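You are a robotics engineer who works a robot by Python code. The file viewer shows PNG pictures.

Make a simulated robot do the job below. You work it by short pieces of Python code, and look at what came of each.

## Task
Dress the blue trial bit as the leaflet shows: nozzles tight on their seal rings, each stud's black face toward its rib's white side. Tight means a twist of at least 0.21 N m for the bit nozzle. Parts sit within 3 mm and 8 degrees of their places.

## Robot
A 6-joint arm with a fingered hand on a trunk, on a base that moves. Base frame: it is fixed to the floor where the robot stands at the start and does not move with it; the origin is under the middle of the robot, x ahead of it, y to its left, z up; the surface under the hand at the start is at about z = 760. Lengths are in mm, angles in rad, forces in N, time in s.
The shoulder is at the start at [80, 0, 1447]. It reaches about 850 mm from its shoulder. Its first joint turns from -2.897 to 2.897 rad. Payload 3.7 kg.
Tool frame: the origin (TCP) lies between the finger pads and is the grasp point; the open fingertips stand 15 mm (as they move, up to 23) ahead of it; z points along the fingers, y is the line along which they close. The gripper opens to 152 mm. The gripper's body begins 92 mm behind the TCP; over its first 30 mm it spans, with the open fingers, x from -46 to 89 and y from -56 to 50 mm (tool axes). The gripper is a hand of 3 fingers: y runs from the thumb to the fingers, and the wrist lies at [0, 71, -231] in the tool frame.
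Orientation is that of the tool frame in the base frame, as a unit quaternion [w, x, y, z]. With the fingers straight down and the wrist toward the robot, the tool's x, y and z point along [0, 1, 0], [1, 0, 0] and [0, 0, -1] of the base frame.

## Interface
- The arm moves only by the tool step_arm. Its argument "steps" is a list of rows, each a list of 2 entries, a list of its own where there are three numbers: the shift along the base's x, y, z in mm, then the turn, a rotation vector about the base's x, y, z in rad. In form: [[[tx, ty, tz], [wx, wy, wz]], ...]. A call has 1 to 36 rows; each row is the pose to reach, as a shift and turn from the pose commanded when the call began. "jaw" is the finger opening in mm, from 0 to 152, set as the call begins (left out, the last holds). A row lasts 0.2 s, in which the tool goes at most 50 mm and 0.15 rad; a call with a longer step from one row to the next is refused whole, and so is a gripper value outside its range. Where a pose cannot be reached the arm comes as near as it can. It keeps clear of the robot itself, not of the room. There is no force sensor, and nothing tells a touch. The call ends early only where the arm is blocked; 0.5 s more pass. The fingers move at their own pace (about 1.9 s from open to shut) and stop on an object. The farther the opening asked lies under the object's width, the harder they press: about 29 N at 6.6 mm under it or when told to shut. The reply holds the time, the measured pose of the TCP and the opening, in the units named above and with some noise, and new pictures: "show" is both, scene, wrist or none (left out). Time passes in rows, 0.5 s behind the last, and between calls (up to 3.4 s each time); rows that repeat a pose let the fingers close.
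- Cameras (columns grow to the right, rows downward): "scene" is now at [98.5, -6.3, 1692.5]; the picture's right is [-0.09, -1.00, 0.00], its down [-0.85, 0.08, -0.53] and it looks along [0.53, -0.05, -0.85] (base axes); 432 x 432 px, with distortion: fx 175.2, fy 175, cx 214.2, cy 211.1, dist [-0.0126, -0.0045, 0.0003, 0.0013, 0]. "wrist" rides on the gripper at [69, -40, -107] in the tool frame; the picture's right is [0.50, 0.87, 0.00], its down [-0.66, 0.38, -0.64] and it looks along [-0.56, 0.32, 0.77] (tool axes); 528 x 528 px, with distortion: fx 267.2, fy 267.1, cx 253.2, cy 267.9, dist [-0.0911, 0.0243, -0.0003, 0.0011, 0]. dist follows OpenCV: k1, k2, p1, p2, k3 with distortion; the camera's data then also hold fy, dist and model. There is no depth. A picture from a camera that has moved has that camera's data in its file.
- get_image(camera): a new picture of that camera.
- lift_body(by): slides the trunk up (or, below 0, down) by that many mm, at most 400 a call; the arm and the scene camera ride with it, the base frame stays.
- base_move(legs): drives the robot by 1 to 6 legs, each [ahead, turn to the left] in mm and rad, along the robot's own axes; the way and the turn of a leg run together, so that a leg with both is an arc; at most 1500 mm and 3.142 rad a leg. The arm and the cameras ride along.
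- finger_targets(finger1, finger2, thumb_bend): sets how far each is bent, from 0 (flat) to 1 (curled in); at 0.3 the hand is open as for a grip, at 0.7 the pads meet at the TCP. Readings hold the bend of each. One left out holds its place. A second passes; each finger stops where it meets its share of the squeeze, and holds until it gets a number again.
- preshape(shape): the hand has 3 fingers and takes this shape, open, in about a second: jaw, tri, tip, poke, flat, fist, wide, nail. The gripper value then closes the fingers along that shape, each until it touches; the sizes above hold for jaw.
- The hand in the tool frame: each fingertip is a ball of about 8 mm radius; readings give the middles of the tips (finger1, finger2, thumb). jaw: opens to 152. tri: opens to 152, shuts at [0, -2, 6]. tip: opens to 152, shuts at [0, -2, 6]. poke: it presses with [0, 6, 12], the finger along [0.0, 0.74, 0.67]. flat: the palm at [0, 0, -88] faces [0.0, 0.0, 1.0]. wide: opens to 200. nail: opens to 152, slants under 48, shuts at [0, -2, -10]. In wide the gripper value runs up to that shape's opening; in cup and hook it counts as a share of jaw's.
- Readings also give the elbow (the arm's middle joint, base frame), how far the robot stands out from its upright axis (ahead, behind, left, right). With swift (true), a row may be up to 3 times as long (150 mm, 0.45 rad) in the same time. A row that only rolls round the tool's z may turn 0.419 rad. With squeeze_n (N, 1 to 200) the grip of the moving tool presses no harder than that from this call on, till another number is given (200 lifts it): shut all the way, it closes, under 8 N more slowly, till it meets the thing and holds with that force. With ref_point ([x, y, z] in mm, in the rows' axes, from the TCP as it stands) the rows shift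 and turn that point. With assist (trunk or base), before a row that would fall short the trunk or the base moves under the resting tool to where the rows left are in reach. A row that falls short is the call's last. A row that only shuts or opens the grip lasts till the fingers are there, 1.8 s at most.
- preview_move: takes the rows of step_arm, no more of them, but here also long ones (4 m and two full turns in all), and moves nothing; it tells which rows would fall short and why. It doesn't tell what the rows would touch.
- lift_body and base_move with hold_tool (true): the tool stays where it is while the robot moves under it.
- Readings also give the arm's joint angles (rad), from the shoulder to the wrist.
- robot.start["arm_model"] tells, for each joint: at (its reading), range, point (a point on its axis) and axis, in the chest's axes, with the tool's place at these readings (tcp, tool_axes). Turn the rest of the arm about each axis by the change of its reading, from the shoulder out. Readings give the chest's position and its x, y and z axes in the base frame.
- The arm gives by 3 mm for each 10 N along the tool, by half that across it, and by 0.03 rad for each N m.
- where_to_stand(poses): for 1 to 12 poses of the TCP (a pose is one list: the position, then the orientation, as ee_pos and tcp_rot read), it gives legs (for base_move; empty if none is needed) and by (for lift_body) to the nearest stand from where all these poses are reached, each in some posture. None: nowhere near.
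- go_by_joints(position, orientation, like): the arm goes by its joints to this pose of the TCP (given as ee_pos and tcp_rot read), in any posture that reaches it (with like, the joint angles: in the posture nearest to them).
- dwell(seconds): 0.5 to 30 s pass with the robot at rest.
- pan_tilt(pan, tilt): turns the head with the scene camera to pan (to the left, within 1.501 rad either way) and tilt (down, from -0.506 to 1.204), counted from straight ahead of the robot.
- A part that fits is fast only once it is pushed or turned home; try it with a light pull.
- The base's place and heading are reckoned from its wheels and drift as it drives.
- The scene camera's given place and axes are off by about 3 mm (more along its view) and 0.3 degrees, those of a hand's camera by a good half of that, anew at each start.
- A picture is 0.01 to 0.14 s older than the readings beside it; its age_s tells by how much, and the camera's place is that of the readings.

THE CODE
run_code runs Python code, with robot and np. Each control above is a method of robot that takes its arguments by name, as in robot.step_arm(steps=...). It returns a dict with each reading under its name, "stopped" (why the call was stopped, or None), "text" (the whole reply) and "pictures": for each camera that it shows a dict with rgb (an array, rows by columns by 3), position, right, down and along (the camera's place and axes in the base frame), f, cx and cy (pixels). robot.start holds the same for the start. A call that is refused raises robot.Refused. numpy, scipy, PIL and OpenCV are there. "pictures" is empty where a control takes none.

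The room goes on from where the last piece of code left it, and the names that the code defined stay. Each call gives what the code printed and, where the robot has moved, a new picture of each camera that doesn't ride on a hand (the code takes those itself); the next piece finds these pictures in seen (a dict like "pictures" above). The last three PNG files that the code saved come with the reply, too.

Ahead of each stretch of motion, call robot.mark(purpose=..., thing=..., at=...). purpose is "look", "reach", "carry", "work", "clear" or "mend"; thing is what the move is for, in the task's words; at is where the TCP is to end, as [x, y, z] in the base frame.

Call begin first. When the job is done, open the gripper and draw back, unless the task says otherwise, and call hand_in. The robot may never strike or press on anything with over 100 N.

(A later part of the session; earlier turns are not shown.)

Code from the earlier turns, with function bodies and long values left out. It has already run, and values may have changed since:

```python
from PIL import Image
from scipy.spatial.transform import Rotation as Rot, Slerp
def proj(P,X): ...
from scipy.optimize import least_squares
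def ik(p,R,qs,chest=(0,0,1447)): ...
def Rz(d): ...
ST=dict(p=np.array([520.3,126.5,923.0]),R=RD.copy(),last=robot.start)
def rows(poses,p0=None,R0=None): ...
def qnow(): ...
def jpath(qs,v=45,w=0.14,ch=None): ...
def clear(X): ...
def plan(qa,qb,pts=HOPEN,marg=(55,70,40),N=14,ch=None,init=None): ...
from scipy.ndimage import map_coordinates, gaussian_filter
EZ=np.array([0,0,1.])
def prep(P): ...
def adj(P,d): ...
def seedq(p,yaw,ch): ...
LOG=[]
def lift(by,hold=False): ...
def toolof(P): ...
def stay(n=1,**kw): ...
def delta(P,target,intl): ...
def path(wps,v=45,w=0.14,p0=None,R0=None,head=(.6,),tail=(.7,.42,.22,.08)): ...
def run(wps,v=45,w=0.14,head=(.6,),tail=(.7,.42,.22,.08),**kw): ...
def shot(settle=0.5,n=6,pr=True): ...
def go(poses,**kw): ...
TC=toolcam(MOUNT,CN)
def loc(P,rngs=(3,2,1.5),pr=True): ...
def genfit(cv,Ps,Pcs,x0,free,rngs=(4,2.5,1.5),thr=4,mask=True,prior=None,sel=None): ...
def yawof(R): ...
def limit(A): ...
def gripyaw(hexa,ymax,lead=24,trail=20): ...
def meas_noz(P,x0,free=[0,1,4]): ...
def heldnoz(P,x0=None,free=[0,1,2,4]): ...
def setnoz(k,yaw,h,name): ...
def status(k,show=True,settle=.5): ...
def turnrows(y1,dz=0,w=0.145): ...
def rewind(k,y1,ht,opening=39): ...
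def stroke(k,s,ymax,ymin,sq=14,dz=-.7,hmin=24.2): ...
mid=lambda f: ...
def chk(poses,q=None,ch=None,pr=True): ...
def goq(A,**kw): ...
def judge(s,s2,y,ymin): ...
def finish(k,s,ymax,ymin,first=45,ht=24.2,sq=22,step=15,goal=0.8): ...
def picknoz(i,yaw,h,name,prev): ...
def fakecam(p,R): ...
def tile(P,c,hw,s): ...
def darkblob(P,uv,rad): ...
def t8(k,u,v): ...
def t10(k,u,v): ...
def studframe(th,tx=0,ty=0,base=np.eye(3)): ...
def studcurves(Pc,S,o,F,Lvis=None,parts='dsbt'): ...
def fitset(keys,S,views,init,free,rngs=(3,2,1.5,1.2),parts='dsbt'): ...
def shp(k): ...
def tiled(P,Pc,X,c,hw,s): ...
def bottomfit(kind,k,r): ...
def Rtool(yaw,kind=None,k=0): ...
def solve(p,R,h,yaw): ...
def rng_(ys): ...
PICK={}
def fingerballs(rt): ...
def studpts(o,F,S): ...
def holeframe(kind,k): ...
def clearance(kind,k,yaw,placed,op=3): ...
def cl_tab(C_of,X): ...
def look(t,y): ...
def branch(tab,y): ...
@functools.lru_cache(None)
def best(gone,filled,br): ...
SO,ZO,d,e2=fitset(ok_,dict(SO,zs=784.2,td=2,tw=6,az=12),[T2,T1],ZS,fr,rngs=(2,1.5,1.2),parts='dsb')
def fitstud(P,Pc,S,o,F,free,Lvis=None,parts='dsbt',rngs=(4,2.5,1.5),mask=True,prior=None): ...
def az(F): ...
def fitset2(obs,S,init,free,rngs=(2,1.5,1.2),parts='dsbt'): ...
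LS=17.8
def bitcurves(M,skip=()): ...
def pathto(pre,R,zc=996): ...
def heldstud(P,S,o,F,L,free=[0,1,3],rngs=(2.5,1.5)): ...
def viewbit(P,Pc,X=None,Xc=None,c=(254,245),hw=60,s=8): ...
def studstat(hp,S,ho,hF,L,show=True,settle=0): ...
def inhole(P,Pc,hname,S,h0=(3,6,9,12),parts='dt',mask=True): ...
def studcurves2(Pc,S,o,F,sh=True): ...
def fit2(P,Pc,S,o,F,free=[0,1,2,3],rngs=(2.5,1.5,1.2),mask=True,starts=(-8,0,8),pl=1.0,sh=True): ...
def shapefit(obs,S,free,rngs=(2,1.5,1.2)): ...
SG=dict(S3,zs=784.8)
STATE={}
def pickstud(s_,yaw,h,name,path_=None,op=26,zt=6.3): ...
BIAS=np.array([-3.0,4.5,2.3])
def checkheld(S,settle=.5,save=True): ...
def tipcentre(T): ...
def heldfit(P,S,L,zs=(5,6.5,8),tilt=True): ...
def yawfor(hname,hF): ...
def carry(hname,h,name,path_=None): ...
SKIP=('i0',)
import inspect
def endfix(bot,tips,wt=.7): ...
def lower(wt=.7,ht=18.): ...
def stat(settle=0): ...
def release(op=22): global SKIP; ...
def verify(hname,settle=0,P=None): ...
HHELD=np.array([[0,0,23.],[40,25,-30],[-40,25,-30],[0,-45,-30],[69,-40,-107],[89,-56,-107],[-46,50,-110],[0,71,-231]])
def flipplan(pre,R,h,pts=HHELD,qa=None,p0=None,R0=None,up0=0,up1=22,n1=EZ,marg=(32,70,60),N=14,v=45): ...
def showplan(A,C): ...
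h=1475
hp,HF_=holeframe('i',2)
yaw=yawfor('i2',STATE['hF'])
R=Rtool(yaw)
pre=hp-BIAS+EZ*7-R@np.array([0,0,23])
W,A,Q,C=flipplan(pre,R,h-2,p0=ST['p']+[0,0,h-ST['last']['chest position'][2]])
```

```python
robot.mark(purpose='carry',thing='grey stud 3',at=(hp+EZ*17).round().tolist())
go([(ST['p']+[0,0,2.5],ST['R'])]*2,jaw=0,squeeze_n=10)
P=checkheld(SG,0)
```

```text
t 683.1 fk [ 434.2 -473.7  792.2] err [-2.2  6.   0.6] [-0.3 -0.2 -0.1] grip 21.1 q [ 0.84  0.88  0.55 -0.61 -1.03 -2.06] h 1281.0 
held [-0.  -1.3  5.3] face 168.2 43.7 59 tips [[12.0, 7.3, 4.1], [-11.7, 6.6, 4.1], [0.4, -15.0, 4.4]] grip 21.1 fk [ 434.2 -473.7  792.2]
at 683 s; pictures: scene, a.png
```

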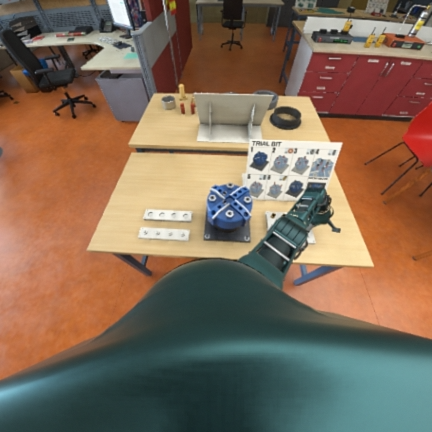

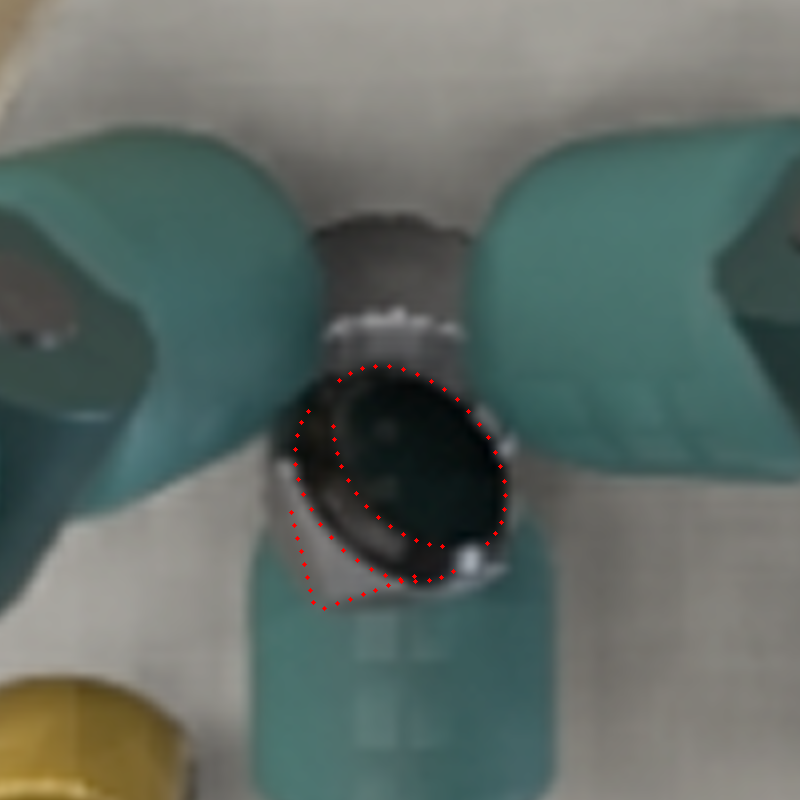

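```python
print(ST['last']['text'])
for i in range(len(LOG)-26,len(LOG)):
    P=LOG[i]; print(i,toolof(P)[0].round(1),P['tips'].tolist())
Ps=[LOG[-1],STATE['P2']]
Image.fromarray(np.hstack([tile(P,(254,245),110,3) for P in Ps])).save('a.png')
```

```text
clock: 683.1
ee_pos: [433.4, -472.6, 791.6]
tcp_rot: [0.0, 0.065, 0.998, -0.001]
grip_width: 21.1
shape: jaw
bend: [0.68, 0.69, 0.65]
fingertips: [[12.0, 7.3, 4.1], [-11.7, 6.6, 4.1], [0.4, -15.0, 4.4]]
joint angles: [0.836, 0.885, 0.0, 0.552, -0.611, -1.026, -2.059]
elbow: [274.0, -212.1, 1093.0]
joints allow a turn about the tool's z of: [0.0, -0.524]
trunk travel left (down, up): [-641.0, 199.0]
robot x, y, heading: [0.4, -1.6, -0.002]
stands out: [497.0, 268.0, 304.0, 537.0]
chest position: [0.6, -0.4, 1281.0]
chest axes: [[1.0, 0.0, -0.0003], [0.0, 1.0, 0.0002], [0.0003, -0.0002, 1.0]]
head pan, tilt: [-0.094, 1.016]
134 [526.5 -35.8 956.3] [[17.0, 9.1, 4.4], [-15.8, 9.2, 4.4], [-0.3, -18.6, 5.6]]
135 [ 458.9 -398.3 1000.5] [[71.8, 42.2, 7.0], [-71.8, 42.1, 6.5], [0.4, -83.6, 7.0]]
136 [ 458.7 -398.4  853. ] [[71.8, 42.2, 7.0], [-71.8, 42.1, 6.5], [0.4, -83.6, 7.0]]
137 [ 385.6 -466.   823.2] [[17.2, 10.4, 6.2], [-17.7, 9.8, 5.8], [-0.2, -22.0, 6.3]]
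138 [ 385.2 -466.9  793. ] [[19.2, 11.7, 5.4], [-19.0, 11.7, 5.1], [-0.3, -23.4, 6.8]]
139 [ 385.4 -466.1  790.9] [[11.5, 6.5, 5.8], [-11.8, 7.1, 5.7], [0.1, -11.6, 5.8]]
140 [ 385.4 -466.5  931. ] [[11.5, 6.5, 5.8], [-11.8, 7.1, 5.7], [0.1, -11.6, 5.8]]
141 [540.2 -87.1 980.8] [[11.5, 6.5, 5.8], [-11.8, 7.1, 5.7], [0.1, -11.6, 5.8]]
142 [542.3 -89.6 969. ] [[12.3, 7.0, 5.8], [-11.8, 7.1, 5.7], [0.1, -11.6, 5.8]]
143 [540.3 -88.6 965.6] [[12.3, 7.0, 5.8], [-11.8, 7.1, 5.7], [0.1, -11.6, 5.8]]
144 [541.3 -89.9 964.9] [[12.3, 7.0, 5.8], [-11.8, 7.1, 5.7], [0.1, -11.6, 5.8]]
145 [540.9 -89.5 963.2] [[12.0, 7.3, 3.5], [-12.9, 7.5, 3.2], [0.0, -13.7, 4.1]]
146 [541.6 -88.5 988.8] [[18.8, 11.1, 6.2], [-18.2, 11.0, 6.7], [-0.4, -22.3, 7.3]]
147 [ 458.2 -325.4  822.8] [[18.7, 10.3, 6.5], [-19.3, 11.1, 5.1], [-0.4, -22.3, 7.3]]
148 [ 459.  -325.8  791.5] [[18.1, 11.2, 6.7], [-19.3, 11.1, 5.1], [-0.4, -22.3, 7.3]]
149 [ 459.3 -326.6  792.8] [[13.6, 8.5, 7.8], [-12.9, 7.0, 8.2], [-0.1, -13.8, 8.5]]
150 [ 458.3 -325.9  791.1] [[11.8, 6.0, 6.4], [-11.4, 6.5, 5.9], [0.4, -12.8, 6.5]]
151 [ 459.1 -326.   926.9] [[11.8, 6.0, 6.4], [-11.4, 6.5, 5.9], [0.4, -12.8, 6.5]]
152 [498.  -81.6 976.3] [[11.8, 6.0, 6.4], [-11.4, 6.5, 5.9], [0.4, -12.8, 6.5]]
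153 [495.2 -81.  964.3] [[11.8, 6.0, 6.4], [-11.4, 6.5, 5.9], [0.4, -12.8, 6.5]]
154 [493.9 -80.5 991.9] [[19.3, 10.8, 6.1], [-18.1, 11.2, 6.4], [0.1, -21.3, 6.0]]
155 [ 435.9 -473.4  823.5] [[19.3, 10.8, 6.1], [-18.1, 11.2, 6.4], [0.1, -21.3, 6.0]]
156 [ 435.5 -473.4  789.6] [[11.6, 7.1, 3.0], [-11.8, 6.6, 2.7], [0.5, -16.3, 3.9]]
157 [ 435.3 -473.6  790.1] [[12.0, 7.3, 4.1], [-11.7, 6.6, 4.1], [0.4, -15.0, 4.4]]
158 [ 435.3 -473.6  790.1] [[12.0, 7.3, 4.1], [-11.7, 6.6, 4.1], [0.4, -15.0, 4.4]]
159 [ 434.2 -473.7  792.2] [[12.0, 7.3, 4.1], [-11.7, 6.6, 4.1], [0.4, -15.0, 4.4]]
at 683 s; pictures: a.png
```

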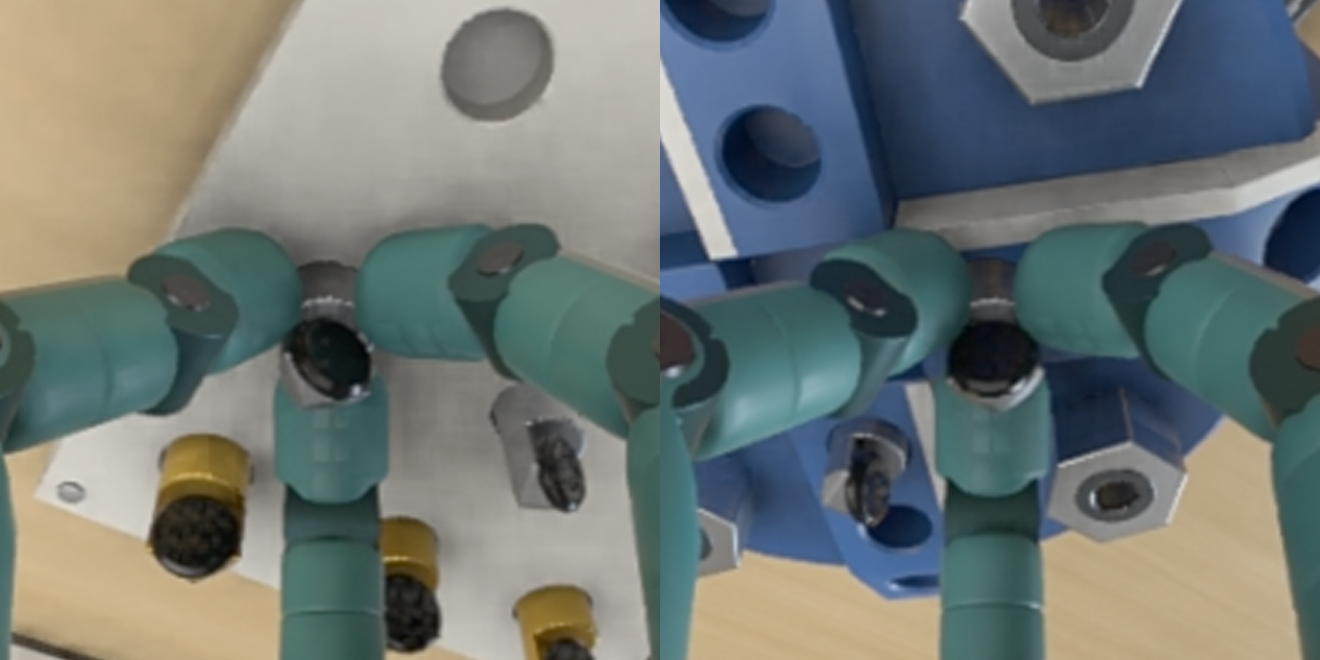

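```python
robot.mark(purpose='mend',thing='grey stud 3',at=[435,-474,792])
stay(1,jaw=26); P=shot(0); 
stay(1,jaw=0,squeeze_n=10); P=checkheld(SG,0.5)
```

```text
t 684.1 fk [ 433.7 -473.4  792.1] err [-2.8  6.3  0.5] [-0.2 -0.1 -0.1] grip 24.1 q [ 0.84  0.88  0.55 -0.61 -1.03 -2.06] h 1281.0 
shot 160 fk [ 433.7 -473.4  792.1] fk-cmd [-2.8  6.3  0.5] grip 24.1 tips [[13.6, 7.3, 3.8], [-12.5, 7.6, 5.4], [0.3, -16.9, 4.0]]
t 684.9 fk [ 433.3 -473.3  792.4] err [-3.1  6.4  0.8] [-0.2  0.  -0.1] grip 9.2 q [ 0.84  0.88  0.55 -0.61 -1.03 -2.06] h 1281.1 
held [-0.1 -1.9  5.3] face 170.5 45.6 56 tips [[11.1, 6.3, 6.0], [-12.1, 7.0, 6.4], [0.7, -14.9, 6.1]] grip 11.3 fk [ 433.9 -473.6  792.4]
at 685 s; pictures: scene, a.png
```

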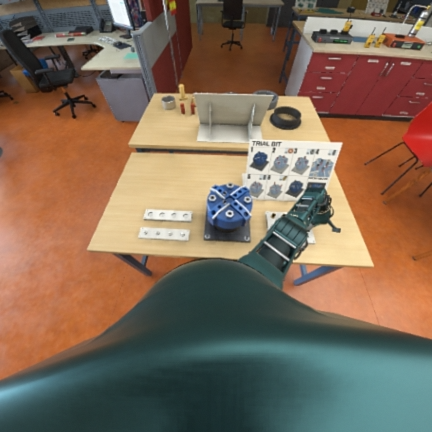

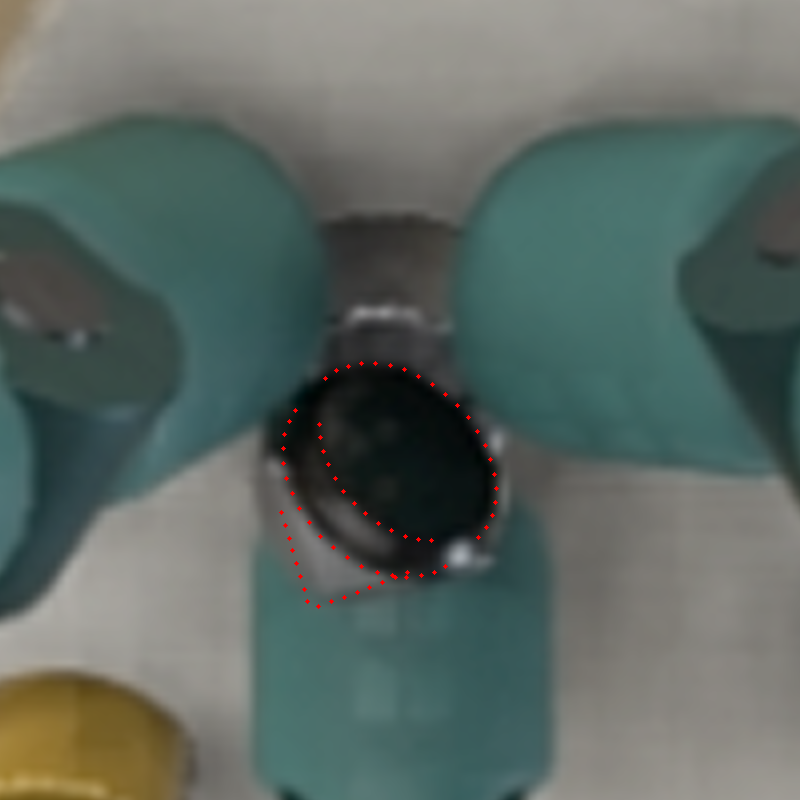

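```python
BOX=np.array([[x,y,z] for x in(-46,89) for y in(-56,50) for z in(-92,-125)],float)
HHELD=np.vstack([[[0,0,23.],[42,25,-30],[-42,25,-30],[0,-48,-30],[0,71,-231]],BOX])
def flip(n1=EZ,up1=22,up0=0,pts=HHELD,marg=(32,70,60),**kw):
    def f(pre,R):
        W,A,Q,C=flipplan(pre,R,ST['last']['chest position'][2],pts=pts,n1=n1,up1=up1,up0=up0,marg=marg)
        k=len(A)-7; print('rows',len(A),'min clear',C[3:k].min(0).round(),'end',C[k:,0].round(),'max tilt %.0f'%max(np.degrees(np.arccos(-r[2,2])) for p,r in A))
        assert C[3:k,0].min()>20 and C[:,1].min()>50 and C[:,2].min()>30
        pv=robot.preview_move(steps=rows(A[:36]))['text']; assert pv.startswith('every'),pv
        while A:
            r=go(A[:36],**kw); A=A[36:]; assert not r['stopped']
    return f
carry('i2',1475,'grey stud 3',flip())
```

```text
t 688.2 lift: chest 1281.0 -> 1473.8 pos [434.7, -471.6, 986.0] err [-1.8  8.1  0.4] None
  shank end offset (side, toward camera) [-0.51 -0.33] 0.07 15
  held [-0.4 -1.8  5.5] tips centre [-0.4 -0.4] end [-0.4 -1.3 23.3] score 40.4 53 [-1.3 -0.4]
place yaw 219.1 (from tray fit 218.1)
code119:7: RuntimeWarning: invalid value encountered in arccos
  k=len(A)-7; print('rows',len(A),'min clear',C[3:k].min(0).round(),'end',C[k:,0].round(),'max tilt %.0f'%max(np.degrees(np.arccos(-r[2,2])) for p,r in A))
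rows 34 min clear [ 39. 136. 181.] end [ 35.  28.  19.  13.   1.  -9. -13.] max tilt 50
Traceback (most recent call last):
  File "code119", line 13, in <module>
    carry('i2',1475,'grey stud 3',flip())
    ~~~~~^^^^^^^^^^^^^^^^^^^^^^^^^^^^^^^^
  File "code106", line 26, in carry
    else: path_(pre,R)
          ~~~~~^^^^^^^
  File "code119", line 9, in f
    pv=robot.preview_move(steps=rows(A[:36]))['text']; assert pv.startswith('every'),pv
                                                              ~~~~~~~~~~~~~^^^^^^^^^
AssertionError: would fall short: row 24, 25, 26, 27, 28, 29, 30, 31, 32, 33, 34 (row 24: joint 6 at its end (1 is at the shoulder); short by 6.0 mm and 1.92 rad; another posture of the arm reaches the last pose; with assist the robot looks for a place from which the rows are in reach)
fingertips at the last pose, as now bent (base frame): [[489.0, -136.0, 970.0], [474.0, -119.0, 970.0], [498.0, -114.0, 970.0]]
at 688 s; pictures: scene
```

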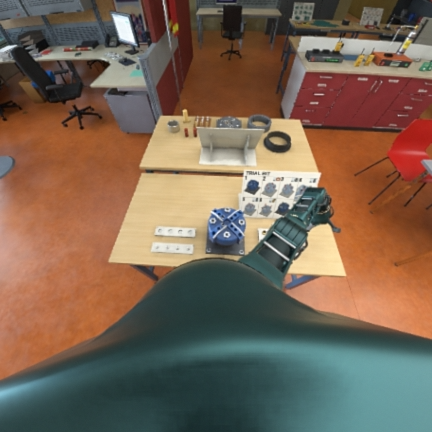

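```python
def rows(poses,p0=None,R0=None):
    p0=ST['p'] if p0 is None else p0; R0=ST['R'] if R0 is None else R0; out=[]; prev=np.zeros(3)
    for p,R in poses:
        r=Rot.from_matrix(R@R0.T).as_rotvec(); a=np.linalg.norm(r)
        if a>1:
            r2=r*(1-2*np.pi/a)
            if np.linalg.norm(r2-prev)<np.linalg.norm(r-prev): r=r2
        prev=r; out.append([(np.array(p)-p0).round(3).tolist(),r.round(5).tolist()])
    return out
def carry2(hname,name,path_=None,im0=None,bot=None):
    S=shp(STATE['s']); L=LS if hname[0]!='o' else LO; hp,HF_=holeframe(hname[0],int(hname[1])); n=HF_[:,2]
    yaw=yawfor(hname,STATE['hF']); R=Rtool(yaw,hname[0],int(hname[1])); pre=hp-BIAS+n*7-R@bot
    if path_ is None: run(pathto(pre,R,zc=max(1004,pre[2]+14)))
    else: path_(pre,R)
    hover(hname,name,im0)
def hover(hname,name,im0=None,settle=.5):
    S=shp(STATE['s']); L=LS if hname[0]!='o' else LO; hp,HF_=holeframe(hname[0],int(hname[1]))
    P=shot(settle,pr=False); Pc=loc(P); o,F,bot,X=heldfit(P,S,L); tp,tR=toolof(Pc); d=delta(P,hp,bot); f=HF_.T@tR@F[:,0]; turn_=np.degrees(np.arctan2(f[1],f[0]))
    print('end to hole',d.round(1),'in hole axes',(HF_.T@d).round(1),'turn %.1f'%turn_,'vis-cmd',(tp-ST['p']).round(1),'tool tilt in hole axes',np.degrees(HF_.T@tR[:,2])[:2].round(1)); STATE.update(P=P,bot=bot,turn=turn_,hname=hname,name=name)
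    im=viewbit(P,Pc,X,TC,hw=45); Image.fromarray(im if im0 is None else np.hstack([im0,im])).save('a.png')
def carry(hname,h,name,path_=None):
    S=shp(STATE['s']); L=LS if hname[0]!='o' else LO; hp,HF_=holeframe(hname[0],int(hname[1])); n=HF_[:,2]
    robot.mark(purpose='carry',thing=name,at=(hp+n*17).round().tolist())
    lift(round(h-ST['last']['chest position'][2],1)); P=shot(0,pr=False); o,F,bot,X=heldfit(P,S,L); im0=tiled(P,TC,X,(254,245),45,8)
    print('place yaw %.1f (from tray fit %.1f)'%(yawfor(hname,F),yawfor(hname,STATE['rel0']))); STATE['bot']=bot
    carry2(hname,name,path_,im0,endfix(bot,P['tips']))
yaw=yawfor('i2',STATE['hF']); R=Rtool(yaw); bot=np.array([-.4,-1.,23.5]); pre=hp-BIAS+EZ*7-R@bot
W,A,Q,C=flipplan(pre,R,ST['last']['chest position'][2],pts=HHELD)
rw=rows(A); print(np.linalg.norm(np.diff([r[1] for r in rw],axis=0),axis=1).round(3))
print(robot.preview_move(steps=rw)['text'])
```

```text
[0.139 0.139 0.139 0.139 0.139 0.139 0.139 0.139 0.139 0.139 0.139 0.139 0.139 0.14  0.14  0.141 0.142 0.143 0.145 0.147 0.151 0.155 0.161 0.168
 0.176 0.186 0.196 0.211 0.224 0.164 0.056 0.    0.   ]
every row is in reach
fingertips at the last pose, as now bent (base frame): [[489.0, -136.0, 970.0], [474.0, -119.0, 970.0], [498.0, -114.0, 970.0]]
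at 688 s; pictures: scene
```

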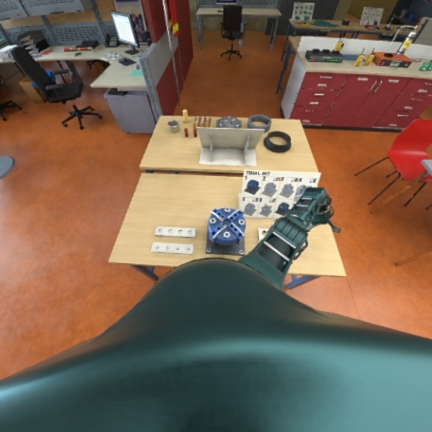

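```python
robot.mark(purpose='carry',thing='grey stud 3',at=(hp+EZ*17).round().tolist())
try:
    r=go(A)
except robot.Refused as e:
    print('refused',e); go(A[:19]); go(A[19:])
hover('i2','grey stud 3')
```

```text
t 695.5 fk [ 486.9 -126.   975.3] err [-2.8  5.3 -0.2] [ 0.  0. -0.] grip 12.8 q [ 0.45  0.29  1.6   0.62 -1.55  2.11] h 1473.8 
loc [ 0.59  0.09  0.94  0.77  0.69 -0.72] med 0.2 inl 266 / 311
  shank end offset (side, toward camera) [-0.61 -0.04] 0.06 16
  held [-0.5 -1.7  5.5] tips centre [-0.5 -0.3] end [-0.3 -1.2 23.3] score 45.9 59 [-3.2  2.7]
end to hole [-0.9 -1.1 -6. ] in hole axes [ 0.4 -1.4 -6. ] turn 2.7 vis-cmd [-2.3  5.5  1. ] tool tilt in hole axes [-0.1 -0. ]
at 696 s; pictures: scene, a.png
```

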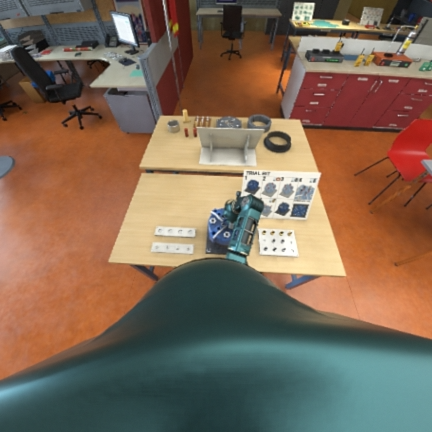

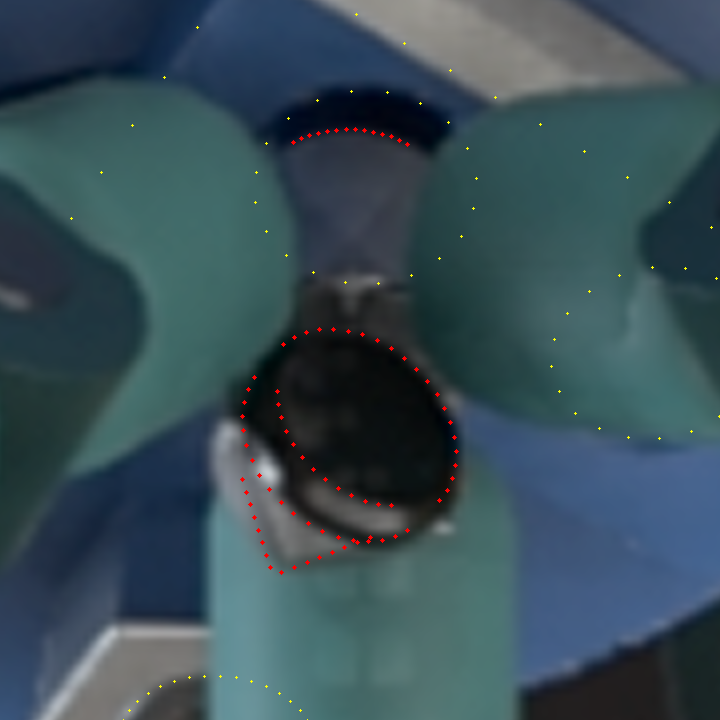

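```python
STATE['turn']=1.3
P,Pc=lower()
```

```text
end [-0.7 -1.  24. ] lat [-0.5 -1.3  0. ] gap 5.2 total 11.2
t 698.1 fk [ 487.3 -126.2  964.7] err [-1.9  6.5  0.4] [-0.1 -0.1  0.1] grip 12.8 q [ 0.45  0.28  1.57  0.61 -1.51  2.1 ] h 1473.8 
tool-hole [ 0.3 -0.4 17.6] give [-0.5  0.5 -0.4] stud in tool [-0.5 -1.6  5.5] shoulder over hole [-0.6  1.  11.7] turn 0.9 43.0 58 grip 12.8
at 698 s; pictures: scene, a.png
```

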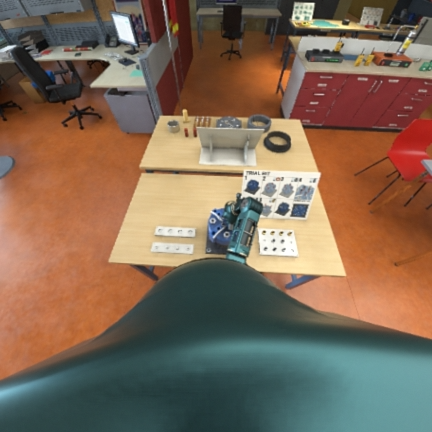

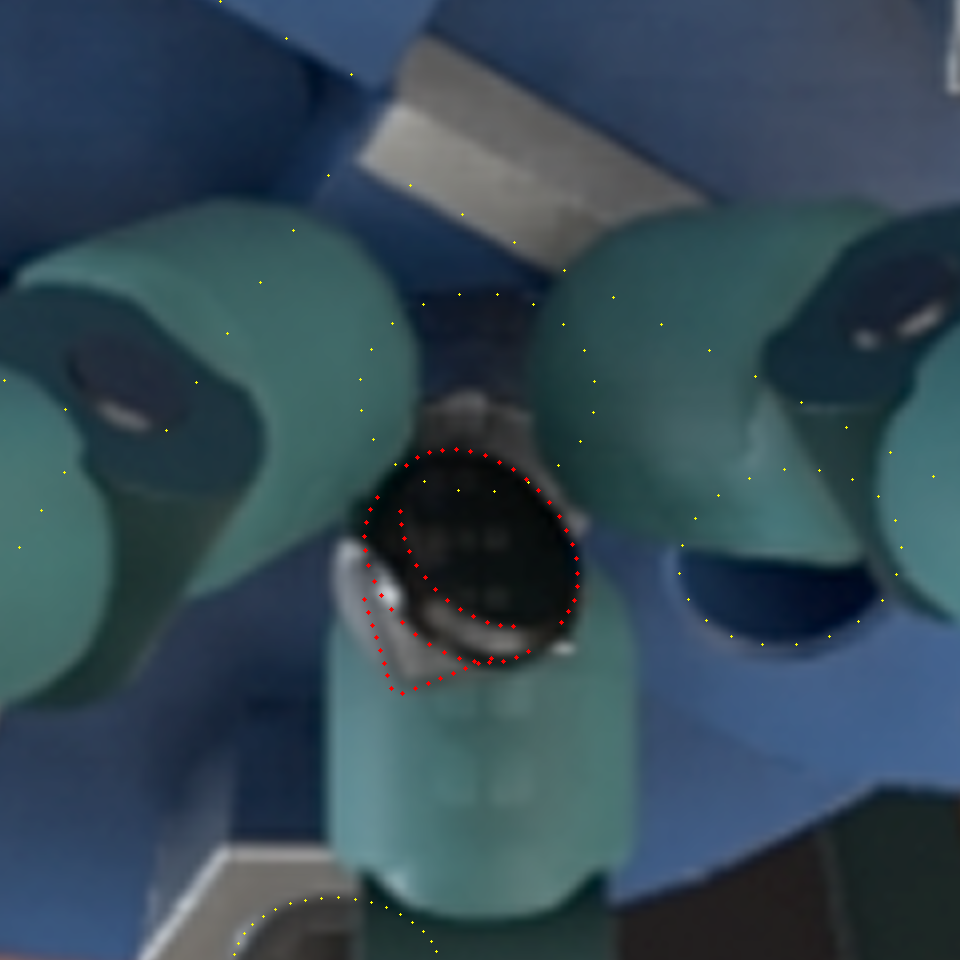

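```python
P,Pc=release()
```

```text
t 699.4 fk [ 486.7 -124.9  964.1] err [-2.6  7.8 -0.2] [ 0.  -0.   0.1] grip 21.8 q [ 0.44  0.28  1.57  0.61 -1.51  2.1 ] h 1473.8 
t 700.7 fk [ 486.4 -126.4  990.3] err [-2.8  6.3 -1. ] [ 0. -0.  0.] grip 27.3 q [ 0.45  0.3   1.65  0.61 -1.58  2.16] h 1473.8 
loc [ 0.24  0.01  0.97  0.36  0.16 -0.34] med 0.16 inl 259 / 301
i2 shoulder in hole axes [1.5 1.  7. ] turn -3.6 score 53.8 78 [-8.9 -5.2 -4.3 -3.6 -4.2]
at 701 s; pictures: scene, a.png
```

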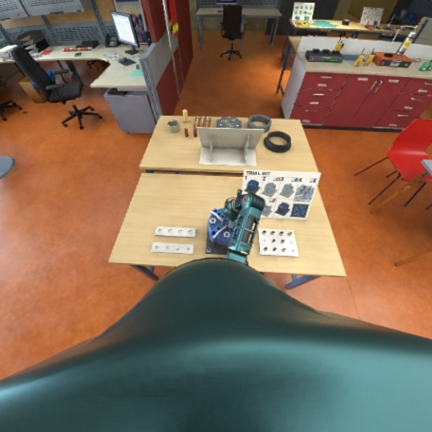

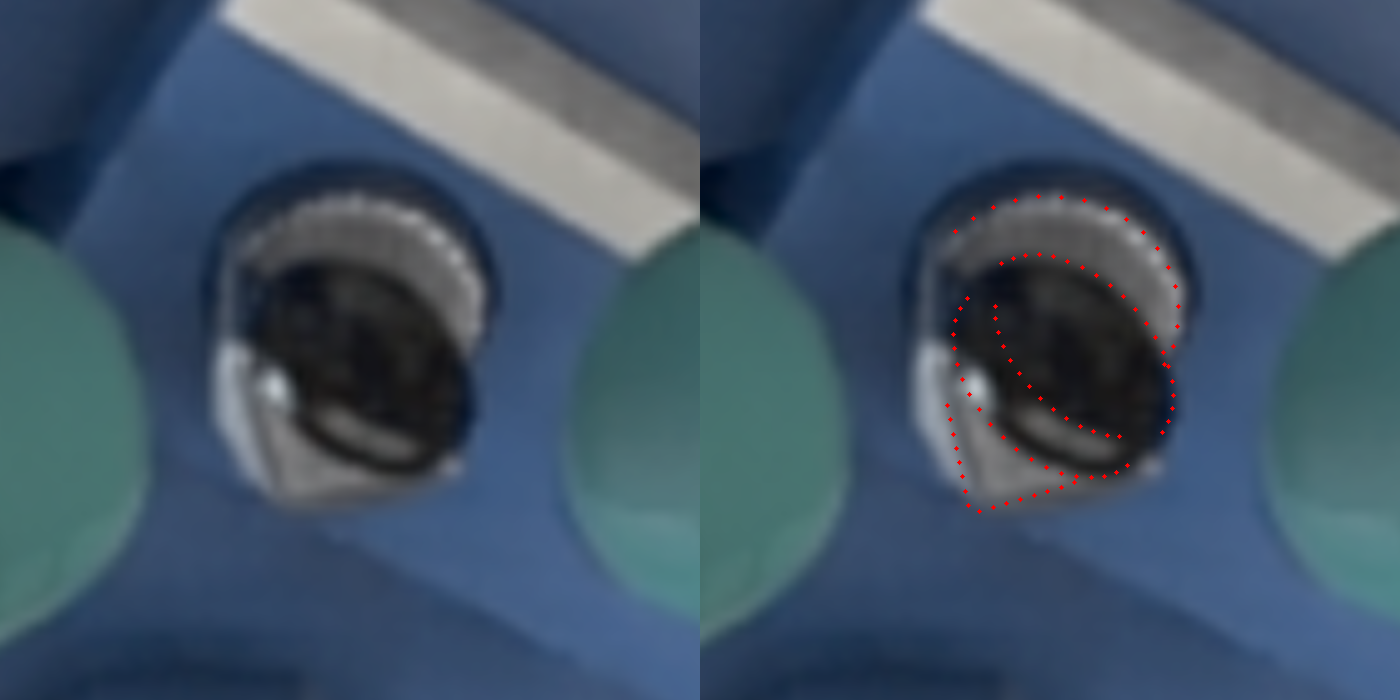

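```python
src=inspect.getsource(pickstud).replace("zt=6.3","zt=7.2").replace("or d[2]<-1.3:","or abs(d[2])>1.4:").replace("stay(1,jaw=0,squeeze_n=10); P=shot(0,pr=False)","stay(1,jaw=0,squeeze_n=10); P=shot(0,pr=False)\n    if ST['last']['grip_width']>(15 if s_[0]!='g' else 18.5) or P['tips'][:,2].max()>7.6: P=shot(.5,pr=False)\n    pass")
src=src.replace("zc=max(1002,pre[2]-10)","zc=max(1004,pre[2]-10)")
exec(src); SRC_pick=src
exec(inspect.getsource(verify).replace("pl=2.","pl=5."))
print(PICK['m2'].get(195),PICK['m2'].get(200))
pickstud('m2',197.5,1280,'grey stud 4')
```

```text
[1280, 1240, 1200, 1160, 1120] [1280, 1240, 1200, 1160, 1120]
t 703.0 fk [ 441.5 -422.9 1013.5] err [-3.6  6.2 -1.7] [-0.2  0.2  0.2] grip 27.4 q [ 0.98  0.8   0.85  0.67 -1.45  1.83] h 1473.8 
t 705.8 lift: chest 1473.8 -> 1282.0 pos [441.9, -422.6, 821.3] err [-3.2  6.5 -0.2] None
stud [ 442.8 -423.3  784.8] face 143.5 (tray fit 150.0) 24.4 27 move [  1.6   0.7 -29.3]
t 707.6 fk [ 443.8 -422.8  792.2] err [-2.9  5.6  0.1] [-0.3  0.2  0.2] grip 27.6 q [ 0.98  0.82  0.68  0.68 -1.34  1.74] h 1282.1 
left [-1.3 -1.  -0.2] face 160.2 21.5 21
t 708.3 fk [ 444.6 -422.5  792.2] err [-2.   5.9  0. ] [-0.4  0.2  0.3] grip 14.8 q [ 0.98  0.82  0.68  0.68 -1.34  1.74] h 1282.1 
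held [0.7 2.  7.4] face 159.6 24.1 27 tips [[13.5, 7.5, 5.1], [-13.5, 8.0, 5.9], [0.0, -14.2, 5.9]]
at 708 s; pictures: scene, a.png
```

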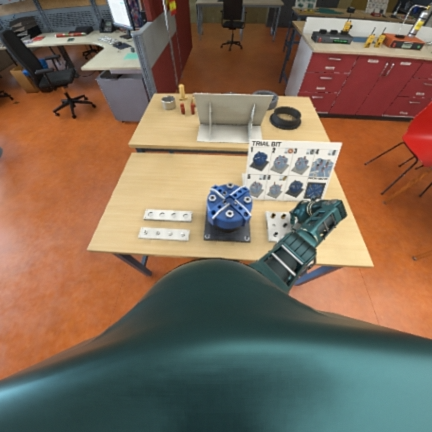

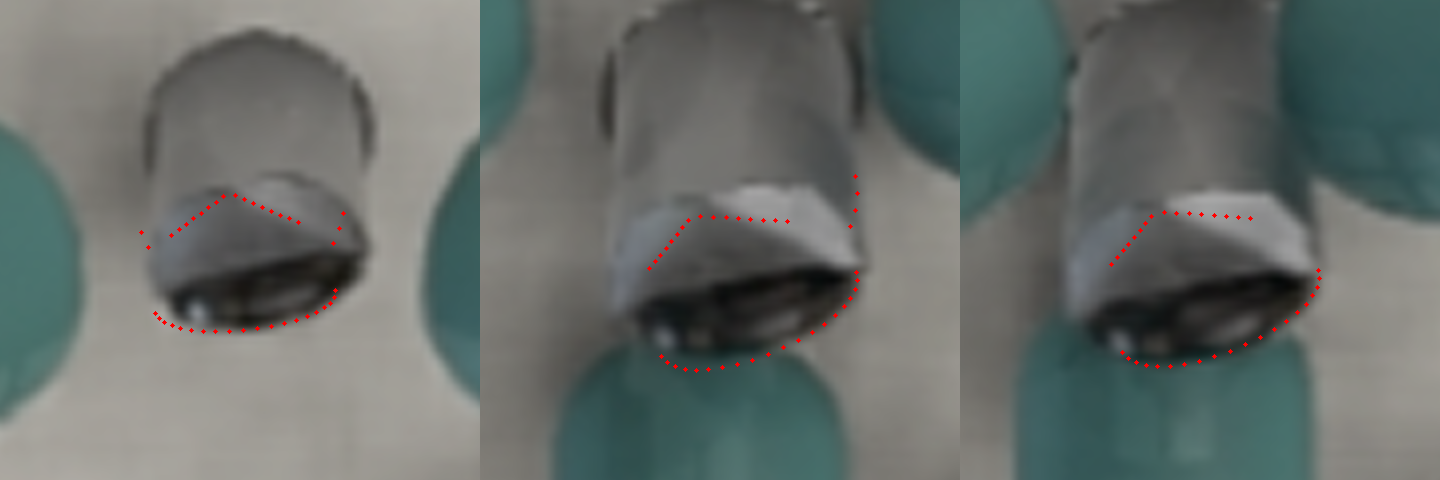

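```python
g=robot.get_image(camera='wrist'); print([k for k in g.keys()])
P=shot(.5)
Image.fromarray(tile(P,(254,245),40,14)).save('a.png')
```

```text
['stopped', 'text', 'taken', 'pictures']
shot 169 fk [ 444.7 -422.2  791.9] fk-cmd [-2.   6.2 -0.3] grip 14.1 tips [[13.6, 8.8, 5.0], [-12.5, 6.9, 5.4], [0.3, -13.0, 5.3]]
at 709 s; pictures: scene, a.png
```

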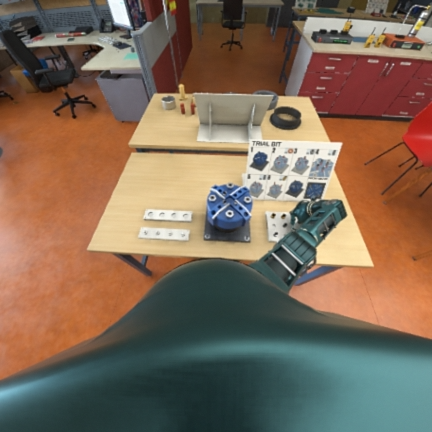

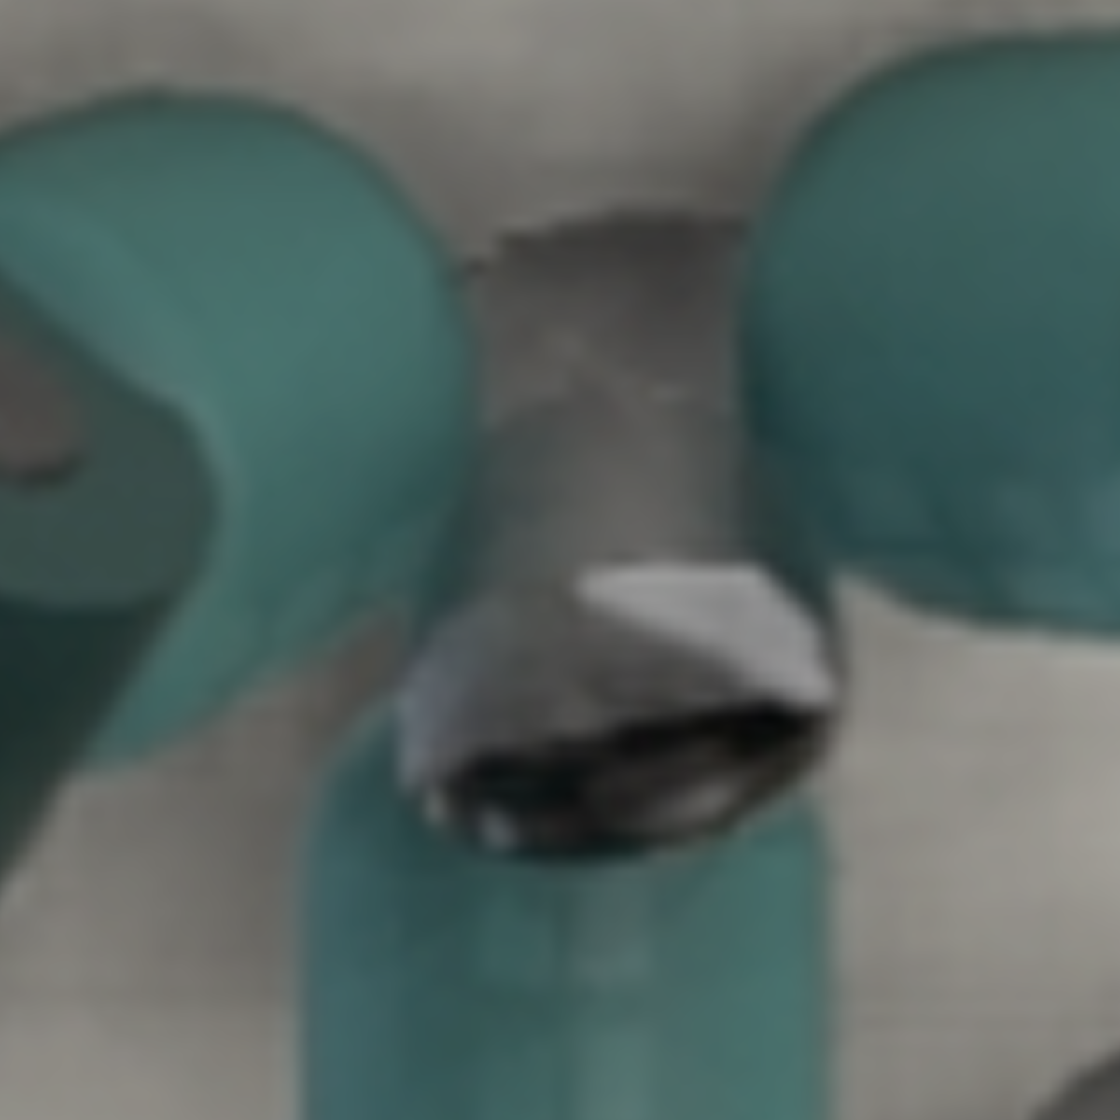

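```python
def backline(P,Pc,o,F,S,half=.72):
    L=prep(P).mean(2); ex,ey,ez=F.T; sc=S['R']/7.9; c=o+(-2.0*ex+9.3*ez)*sc; th=0.
    for it,rng in enumerate((3.2,1.5,1.2)):
        F_=F@Rz(th); ys=np.linspace(-1,1,25)*S['rd']*half; xs=np.arange(-rng,rng+.01,.05)*sc
        X=c+ys[:,None,None]*F_[:,1]+xs[None,:,None]*F_[:,0]; uv=proj(Pc,X.reshape(-1,3)).reshape(len(ys),len(xs),2)
        pr=map_coordinates(L,[uv[...,1],uv[...,0]],order=3); g=pr[:,:-12]-pr[:,12:]; i=g.argmax(1); xe=xs[6:-6][i]
        r=least_squares(lambda k:k[0]+k[1]*ys-xe,[np.median(xe),0],loss='cauchy',f_scale=.2)
        c=c+F_[:,0]*r.x[0]; th-=np.degrees(np.arctan(r.x[1]))
    F_=F@Rz(th); return F_,c,np.median(np.abs(r.fun)),c+ys[:,None]*F_[:,1]
ims=[]
for P in LOG[-4:]:
    F_,c,e,X=backline(P,P,np.array([443.3,-423.3,784.8]),Rz(150),SG); print(az(F_).round(1),e.round(2),c.round(1)); ims.append(tiled(P,P,X,proj(P,c),20,9))
Image.fromarray(np.hstack(ims)).save('a.png')
```

```text
152.1 0.05 [ 442.9 -423.1  794.1]
151.9 0.05 [ 442.8 -423.   794.1]
151.1 0.05 [ 443.1 -423.2  794.1]
151.4 0.05 [ 443.1 -423.2  794.1]
at 709 s; pictures: a.png
```

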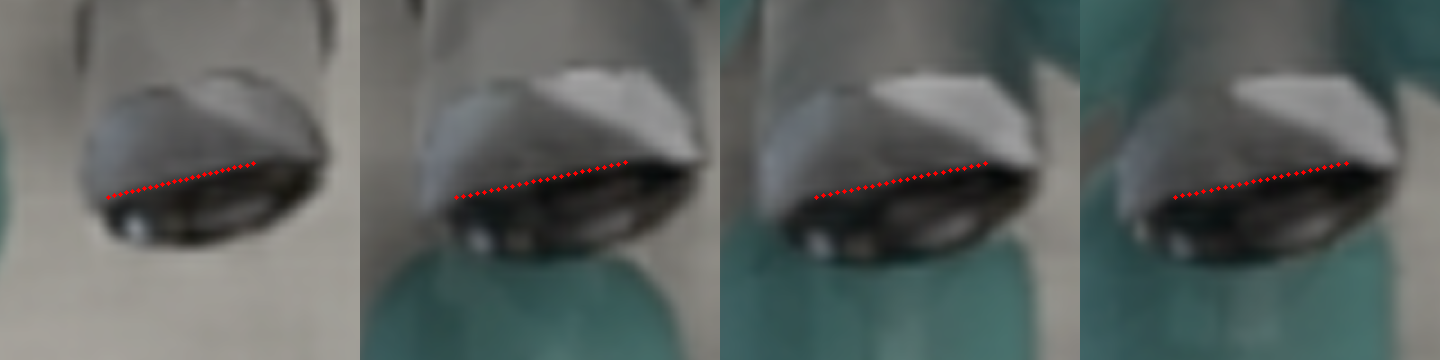

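```python
heldfit_front=heldfit
def endfit(P,S,bot,F,rngs=(3,1.5)):
    v=TC['position']-bot; ac=np.arctan2(v@F[:,1],v@F[:,0]); an=ac+np.radians(np.linspace(-30,30,14)); side=-np.sin(ac)*F[:,0]+np.cos(ac)*F[:,1]; fw=np.cos(ac)*F[:,0]+np.sin(ac)*F[:,1]
    cv=lambda x:(bot+side*x[0]+fw*x[1]+S['R']*(np.cos(an)[:,None]*F[:,0]+np.sin(an)[:,None]*F[:,1]),-np.sin(an)[:,None]*F[:,0]+np.cos(an)[:,None]*F[:,1])
    x,e,n=genfit(cv,[P],[TC],[0,0],[0,1],rngs=rngs,thr=3,mask=True,prior=lambda z:z*np.array([.5,.2])); print('  shank end offset (side, toward camera)',x.round(2),e,n)
    if n>=9: bot=bot+side*np.clip(x[0],-1.5,1.5)*.7+fw*np.clip(x[1],-2,2)*.7
    return bot,cv(x)[0]
def isback(F,o=np.array([0,0,6.]),cam=None):
    v=(TC['position'] if cam is None else cam)-o; return (v@F[:,0])/np.hypot(v@F[:,0],v@F[:,1])<-.45
def heldfit(P,S,L,**kw):
    if not isback(STATE['hF']): return heldfit_front(P,S,L,**kw)
    c=tipcentre(P['tips'])*.6+np.array([0,.5])*.4; o=np.r_[c,STATE['ho'][2]]
    F,cl,e,X=backline(P,TC,o,STATE['hF'],S); bot,X2=endfit(P,S,o-F[:,2]*L,F)
    print('  held (back view)',o.round(1),'line',cl.round(1),e.round(2),'turned %.1f'%az(STATE['hF'].T@F),'end',bot.round(1)); STATE.update(ho=o,hF=F); return o,F,bot,np.vstack([X,X2])
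P=LOG[-1]; tp,tR=toolof(P); STATE['hF']=tR.T@Rz(151.4); STATE['ho']=np.array([0,1,7.1])
carry('i3',1475,'grey stud 4',flip())
```

```text
t 711.8 lift: chest 1282.0 -> 1473.6 pos [444.7, -422.1, 982.8] err [-2.   6.3 -2.4] None
  shank end offset (side, toward camera) [-0.23 -0.33] 0.06 15
  held (back view) [1.1 0.9 7.1] line [ 2.9 -0.7 -2.2] 0.7 turned 344.3 end [ 0.9  1.1 24.9]
place yaw 97.9 (from tray fit 83.6)
rows 37 min clear [ 36. 130. 182.] end [ 33.  27.  19.  14.   2.  -8. -11.] max tilt 41
t 719.5 fk [ 533.1 -130.2  978. ] err [-3.2  6.8 -2.2] [ 0.4  0.2 -0. ] grip 13.4 q [ 0.14  0.47  1.33 -0.66 -1.58 -1.92] h 1473.5 
t 720.1 fk [ 533.4 -128.9  974.5] err [-2.9  8.2 -2.1] [-0.1  0.1 -0. ] grip 13.4 q [ 0.13  0.47  1.32 -0.67 -1.57 -1.91] h 1473.5 
loc [-0.35  0.07 -0.13 -0.87 -0.32 -0.71] med 0.2 inl 301 / 352
  shank end offset (side, toward camera) [-0.48  0.32] 0.07 16
  held (back view) [0.6 0.7 7.1] line [-0.3  1.3 -2.2] 0.05 turned 16.6 end [ 0.9  0.7 24.9]
end to hole [-0.4 -3.3 -2.7] in hole axes [-2.3 -2.4 -2.7] turn 16.5 vis-cmd [-2.8  8.1 -1.7] tool tilt in hole axes [-0.1 -0.1]
at 721 s; pictures: scene, a.png
```

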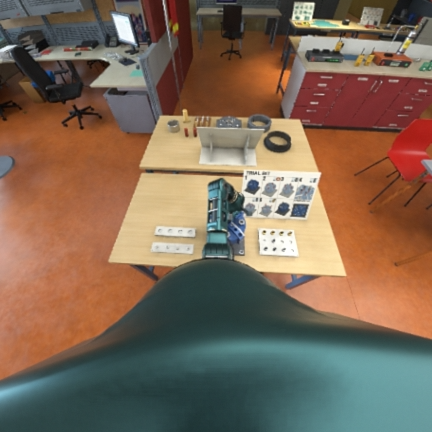

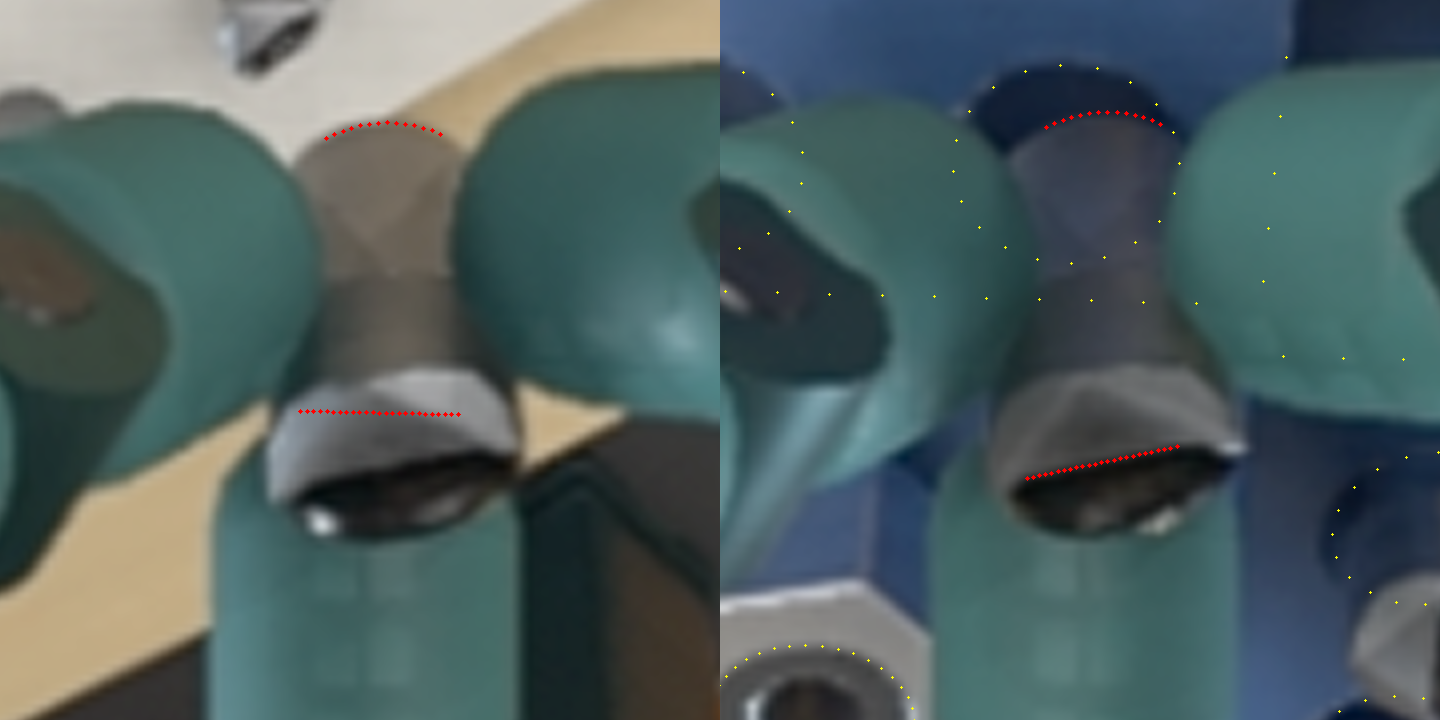

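```python
exec(inspect.getsource(backline).replace("(-2.0*ex+9.3*ez)","(-1.15*ex+11.8*ez)"))
P=STATE['P']; print(backline(P,TC,STATE['ho'],STATE['hF'],SG)[1:3],az(STATE['hF'].T@backline(P,TC,STATE['ho'],STATE['hF'],SG)[0]))
hp,HF_=holeframe('i',3); bot=endfix(STATE['bot'],P['tips']); tp,tR=toolof(adj(P,P['d']))
print('clear',[round(clearance('i',3,y,['i0','i1','i2']),1) for y in (75,81,85,90)])
Rr=Rz(-16.5); R=Rr@ST['R']; tgt=hp+EZ*4.5-Rr@tR@bot
robot.mark(purpose='mend',thing='grey stud 4',at=tgt.round().tolist())
run([(ST['p']+tgt-tp,R)],v=4,w=.1,tail=(.6,.3,.1))
hover('i3','grey stud 4',settle=0)
```

```text
(array([ 1.21 ,  0.194, -4.7  ]), np.float64(0.04999999999999635)) 0.20152732844919138
clear [np.float64(5.0), np.float64(5.2), np.float64(3.5), np.float64(0.5)]
t 722.4 fk [ 532.5 -134.5  977.1] err [-3.1  6.2 -1.6] [-0.1 -0.1  0.2] grip 12.9 q [ 0.14  0.53  1.21 -0.71 -1.71 -1.67] h 1473.5 
loc [-0.28  0.52 -0.11 -0.67 -2.31 -0.21] med 0.16 inl 247 / 292
  shank end offset (side, toward camera) [0.72 0.77] 0.38 12
  held (back view) [0.6 0.7 7.1] line [ 1.2  0.2 -4.7] 0.05 turned 359.4 end [ 0.8 -0.1 24.9]
end to hole [ 0.3  2.4 -4.9] in hole axes [ 1.6  1.7 -4.9] turn -0.4 vis-cmd [-3.1  6.6 -1.5] tool tilt in hole axes [ 0.1 -0.2]
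at 722 s; pictures: scene, a.png
```

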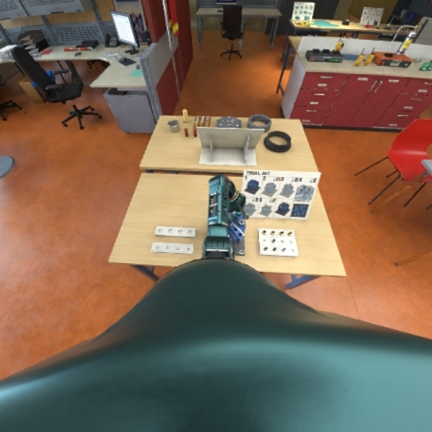

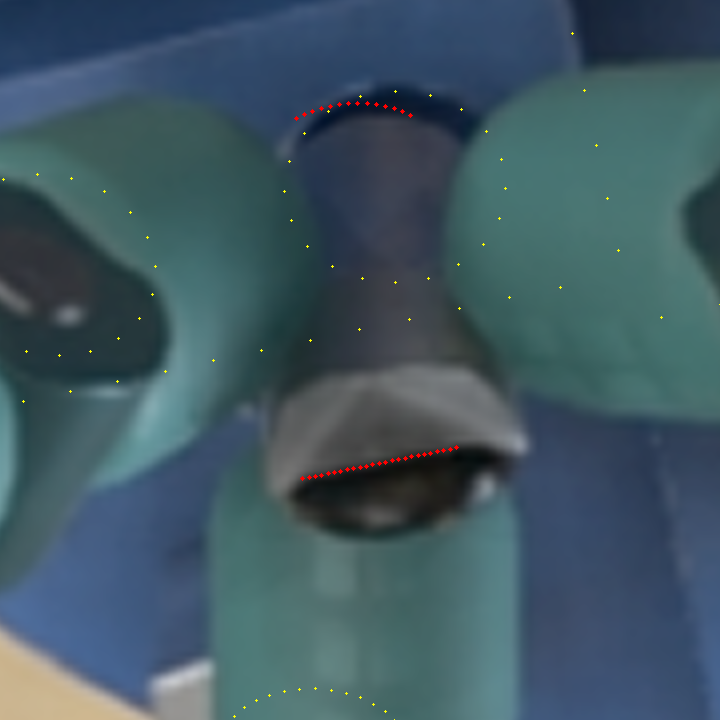

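```python
src=inspect.getsource(stat).replace("o,F,x,sc_,m,X,al=fit2(P,TC,S,STATE['ho'],STATE['hF'],[0,1,3],rngs=(3,1.5,1.0),starts=(-3,3),pl=.2,mask=False,sh=False)",
"""if isback(STATE['hF']):
        o=STATE['ho']; F,cl,sc_,X=backline(P,TC,o,STATE['hF'],S); m=cl.round(1)
    else: o,F,x,sc_,m,X,al=fit2(P,TC,S,STATE['ho'],STATE['hF'],[0,1,3],rngs=(3,1.5,1.0),starts=(-3,3),pl=.2,mask=False,sh=False)""")
exec(src)
STATE['bot']=np.array([.9,.85,24.9])
P,Pc=lower(ht=18.5)
```

```text
end [ 0.8  0.9 25. ] lat [0.2 1.3 0. ] gap 4.8 total 11.3
t 724.5 fk [ 533.2 -133.   965.1] err [-2.7  6.3 -2.2] [-0.  -0.1  0.2] grip 13.0 q [ 0.13  0.53  1.17 -0.7  -1.68 -1.64] h 1473.5 
tool-hole [ 0.2 -1.6 17.9] give [ 0.2 -0.5 -0.6] stud in tool [0.6 0.7 7.1] shoulder over hole [-0.1 -0.6 11.2] turn -0.8 0.049999999999998365 [ 1.2  0.2 -4.7] grip 13.0
at 724 s; pictures: scene, a.png
```

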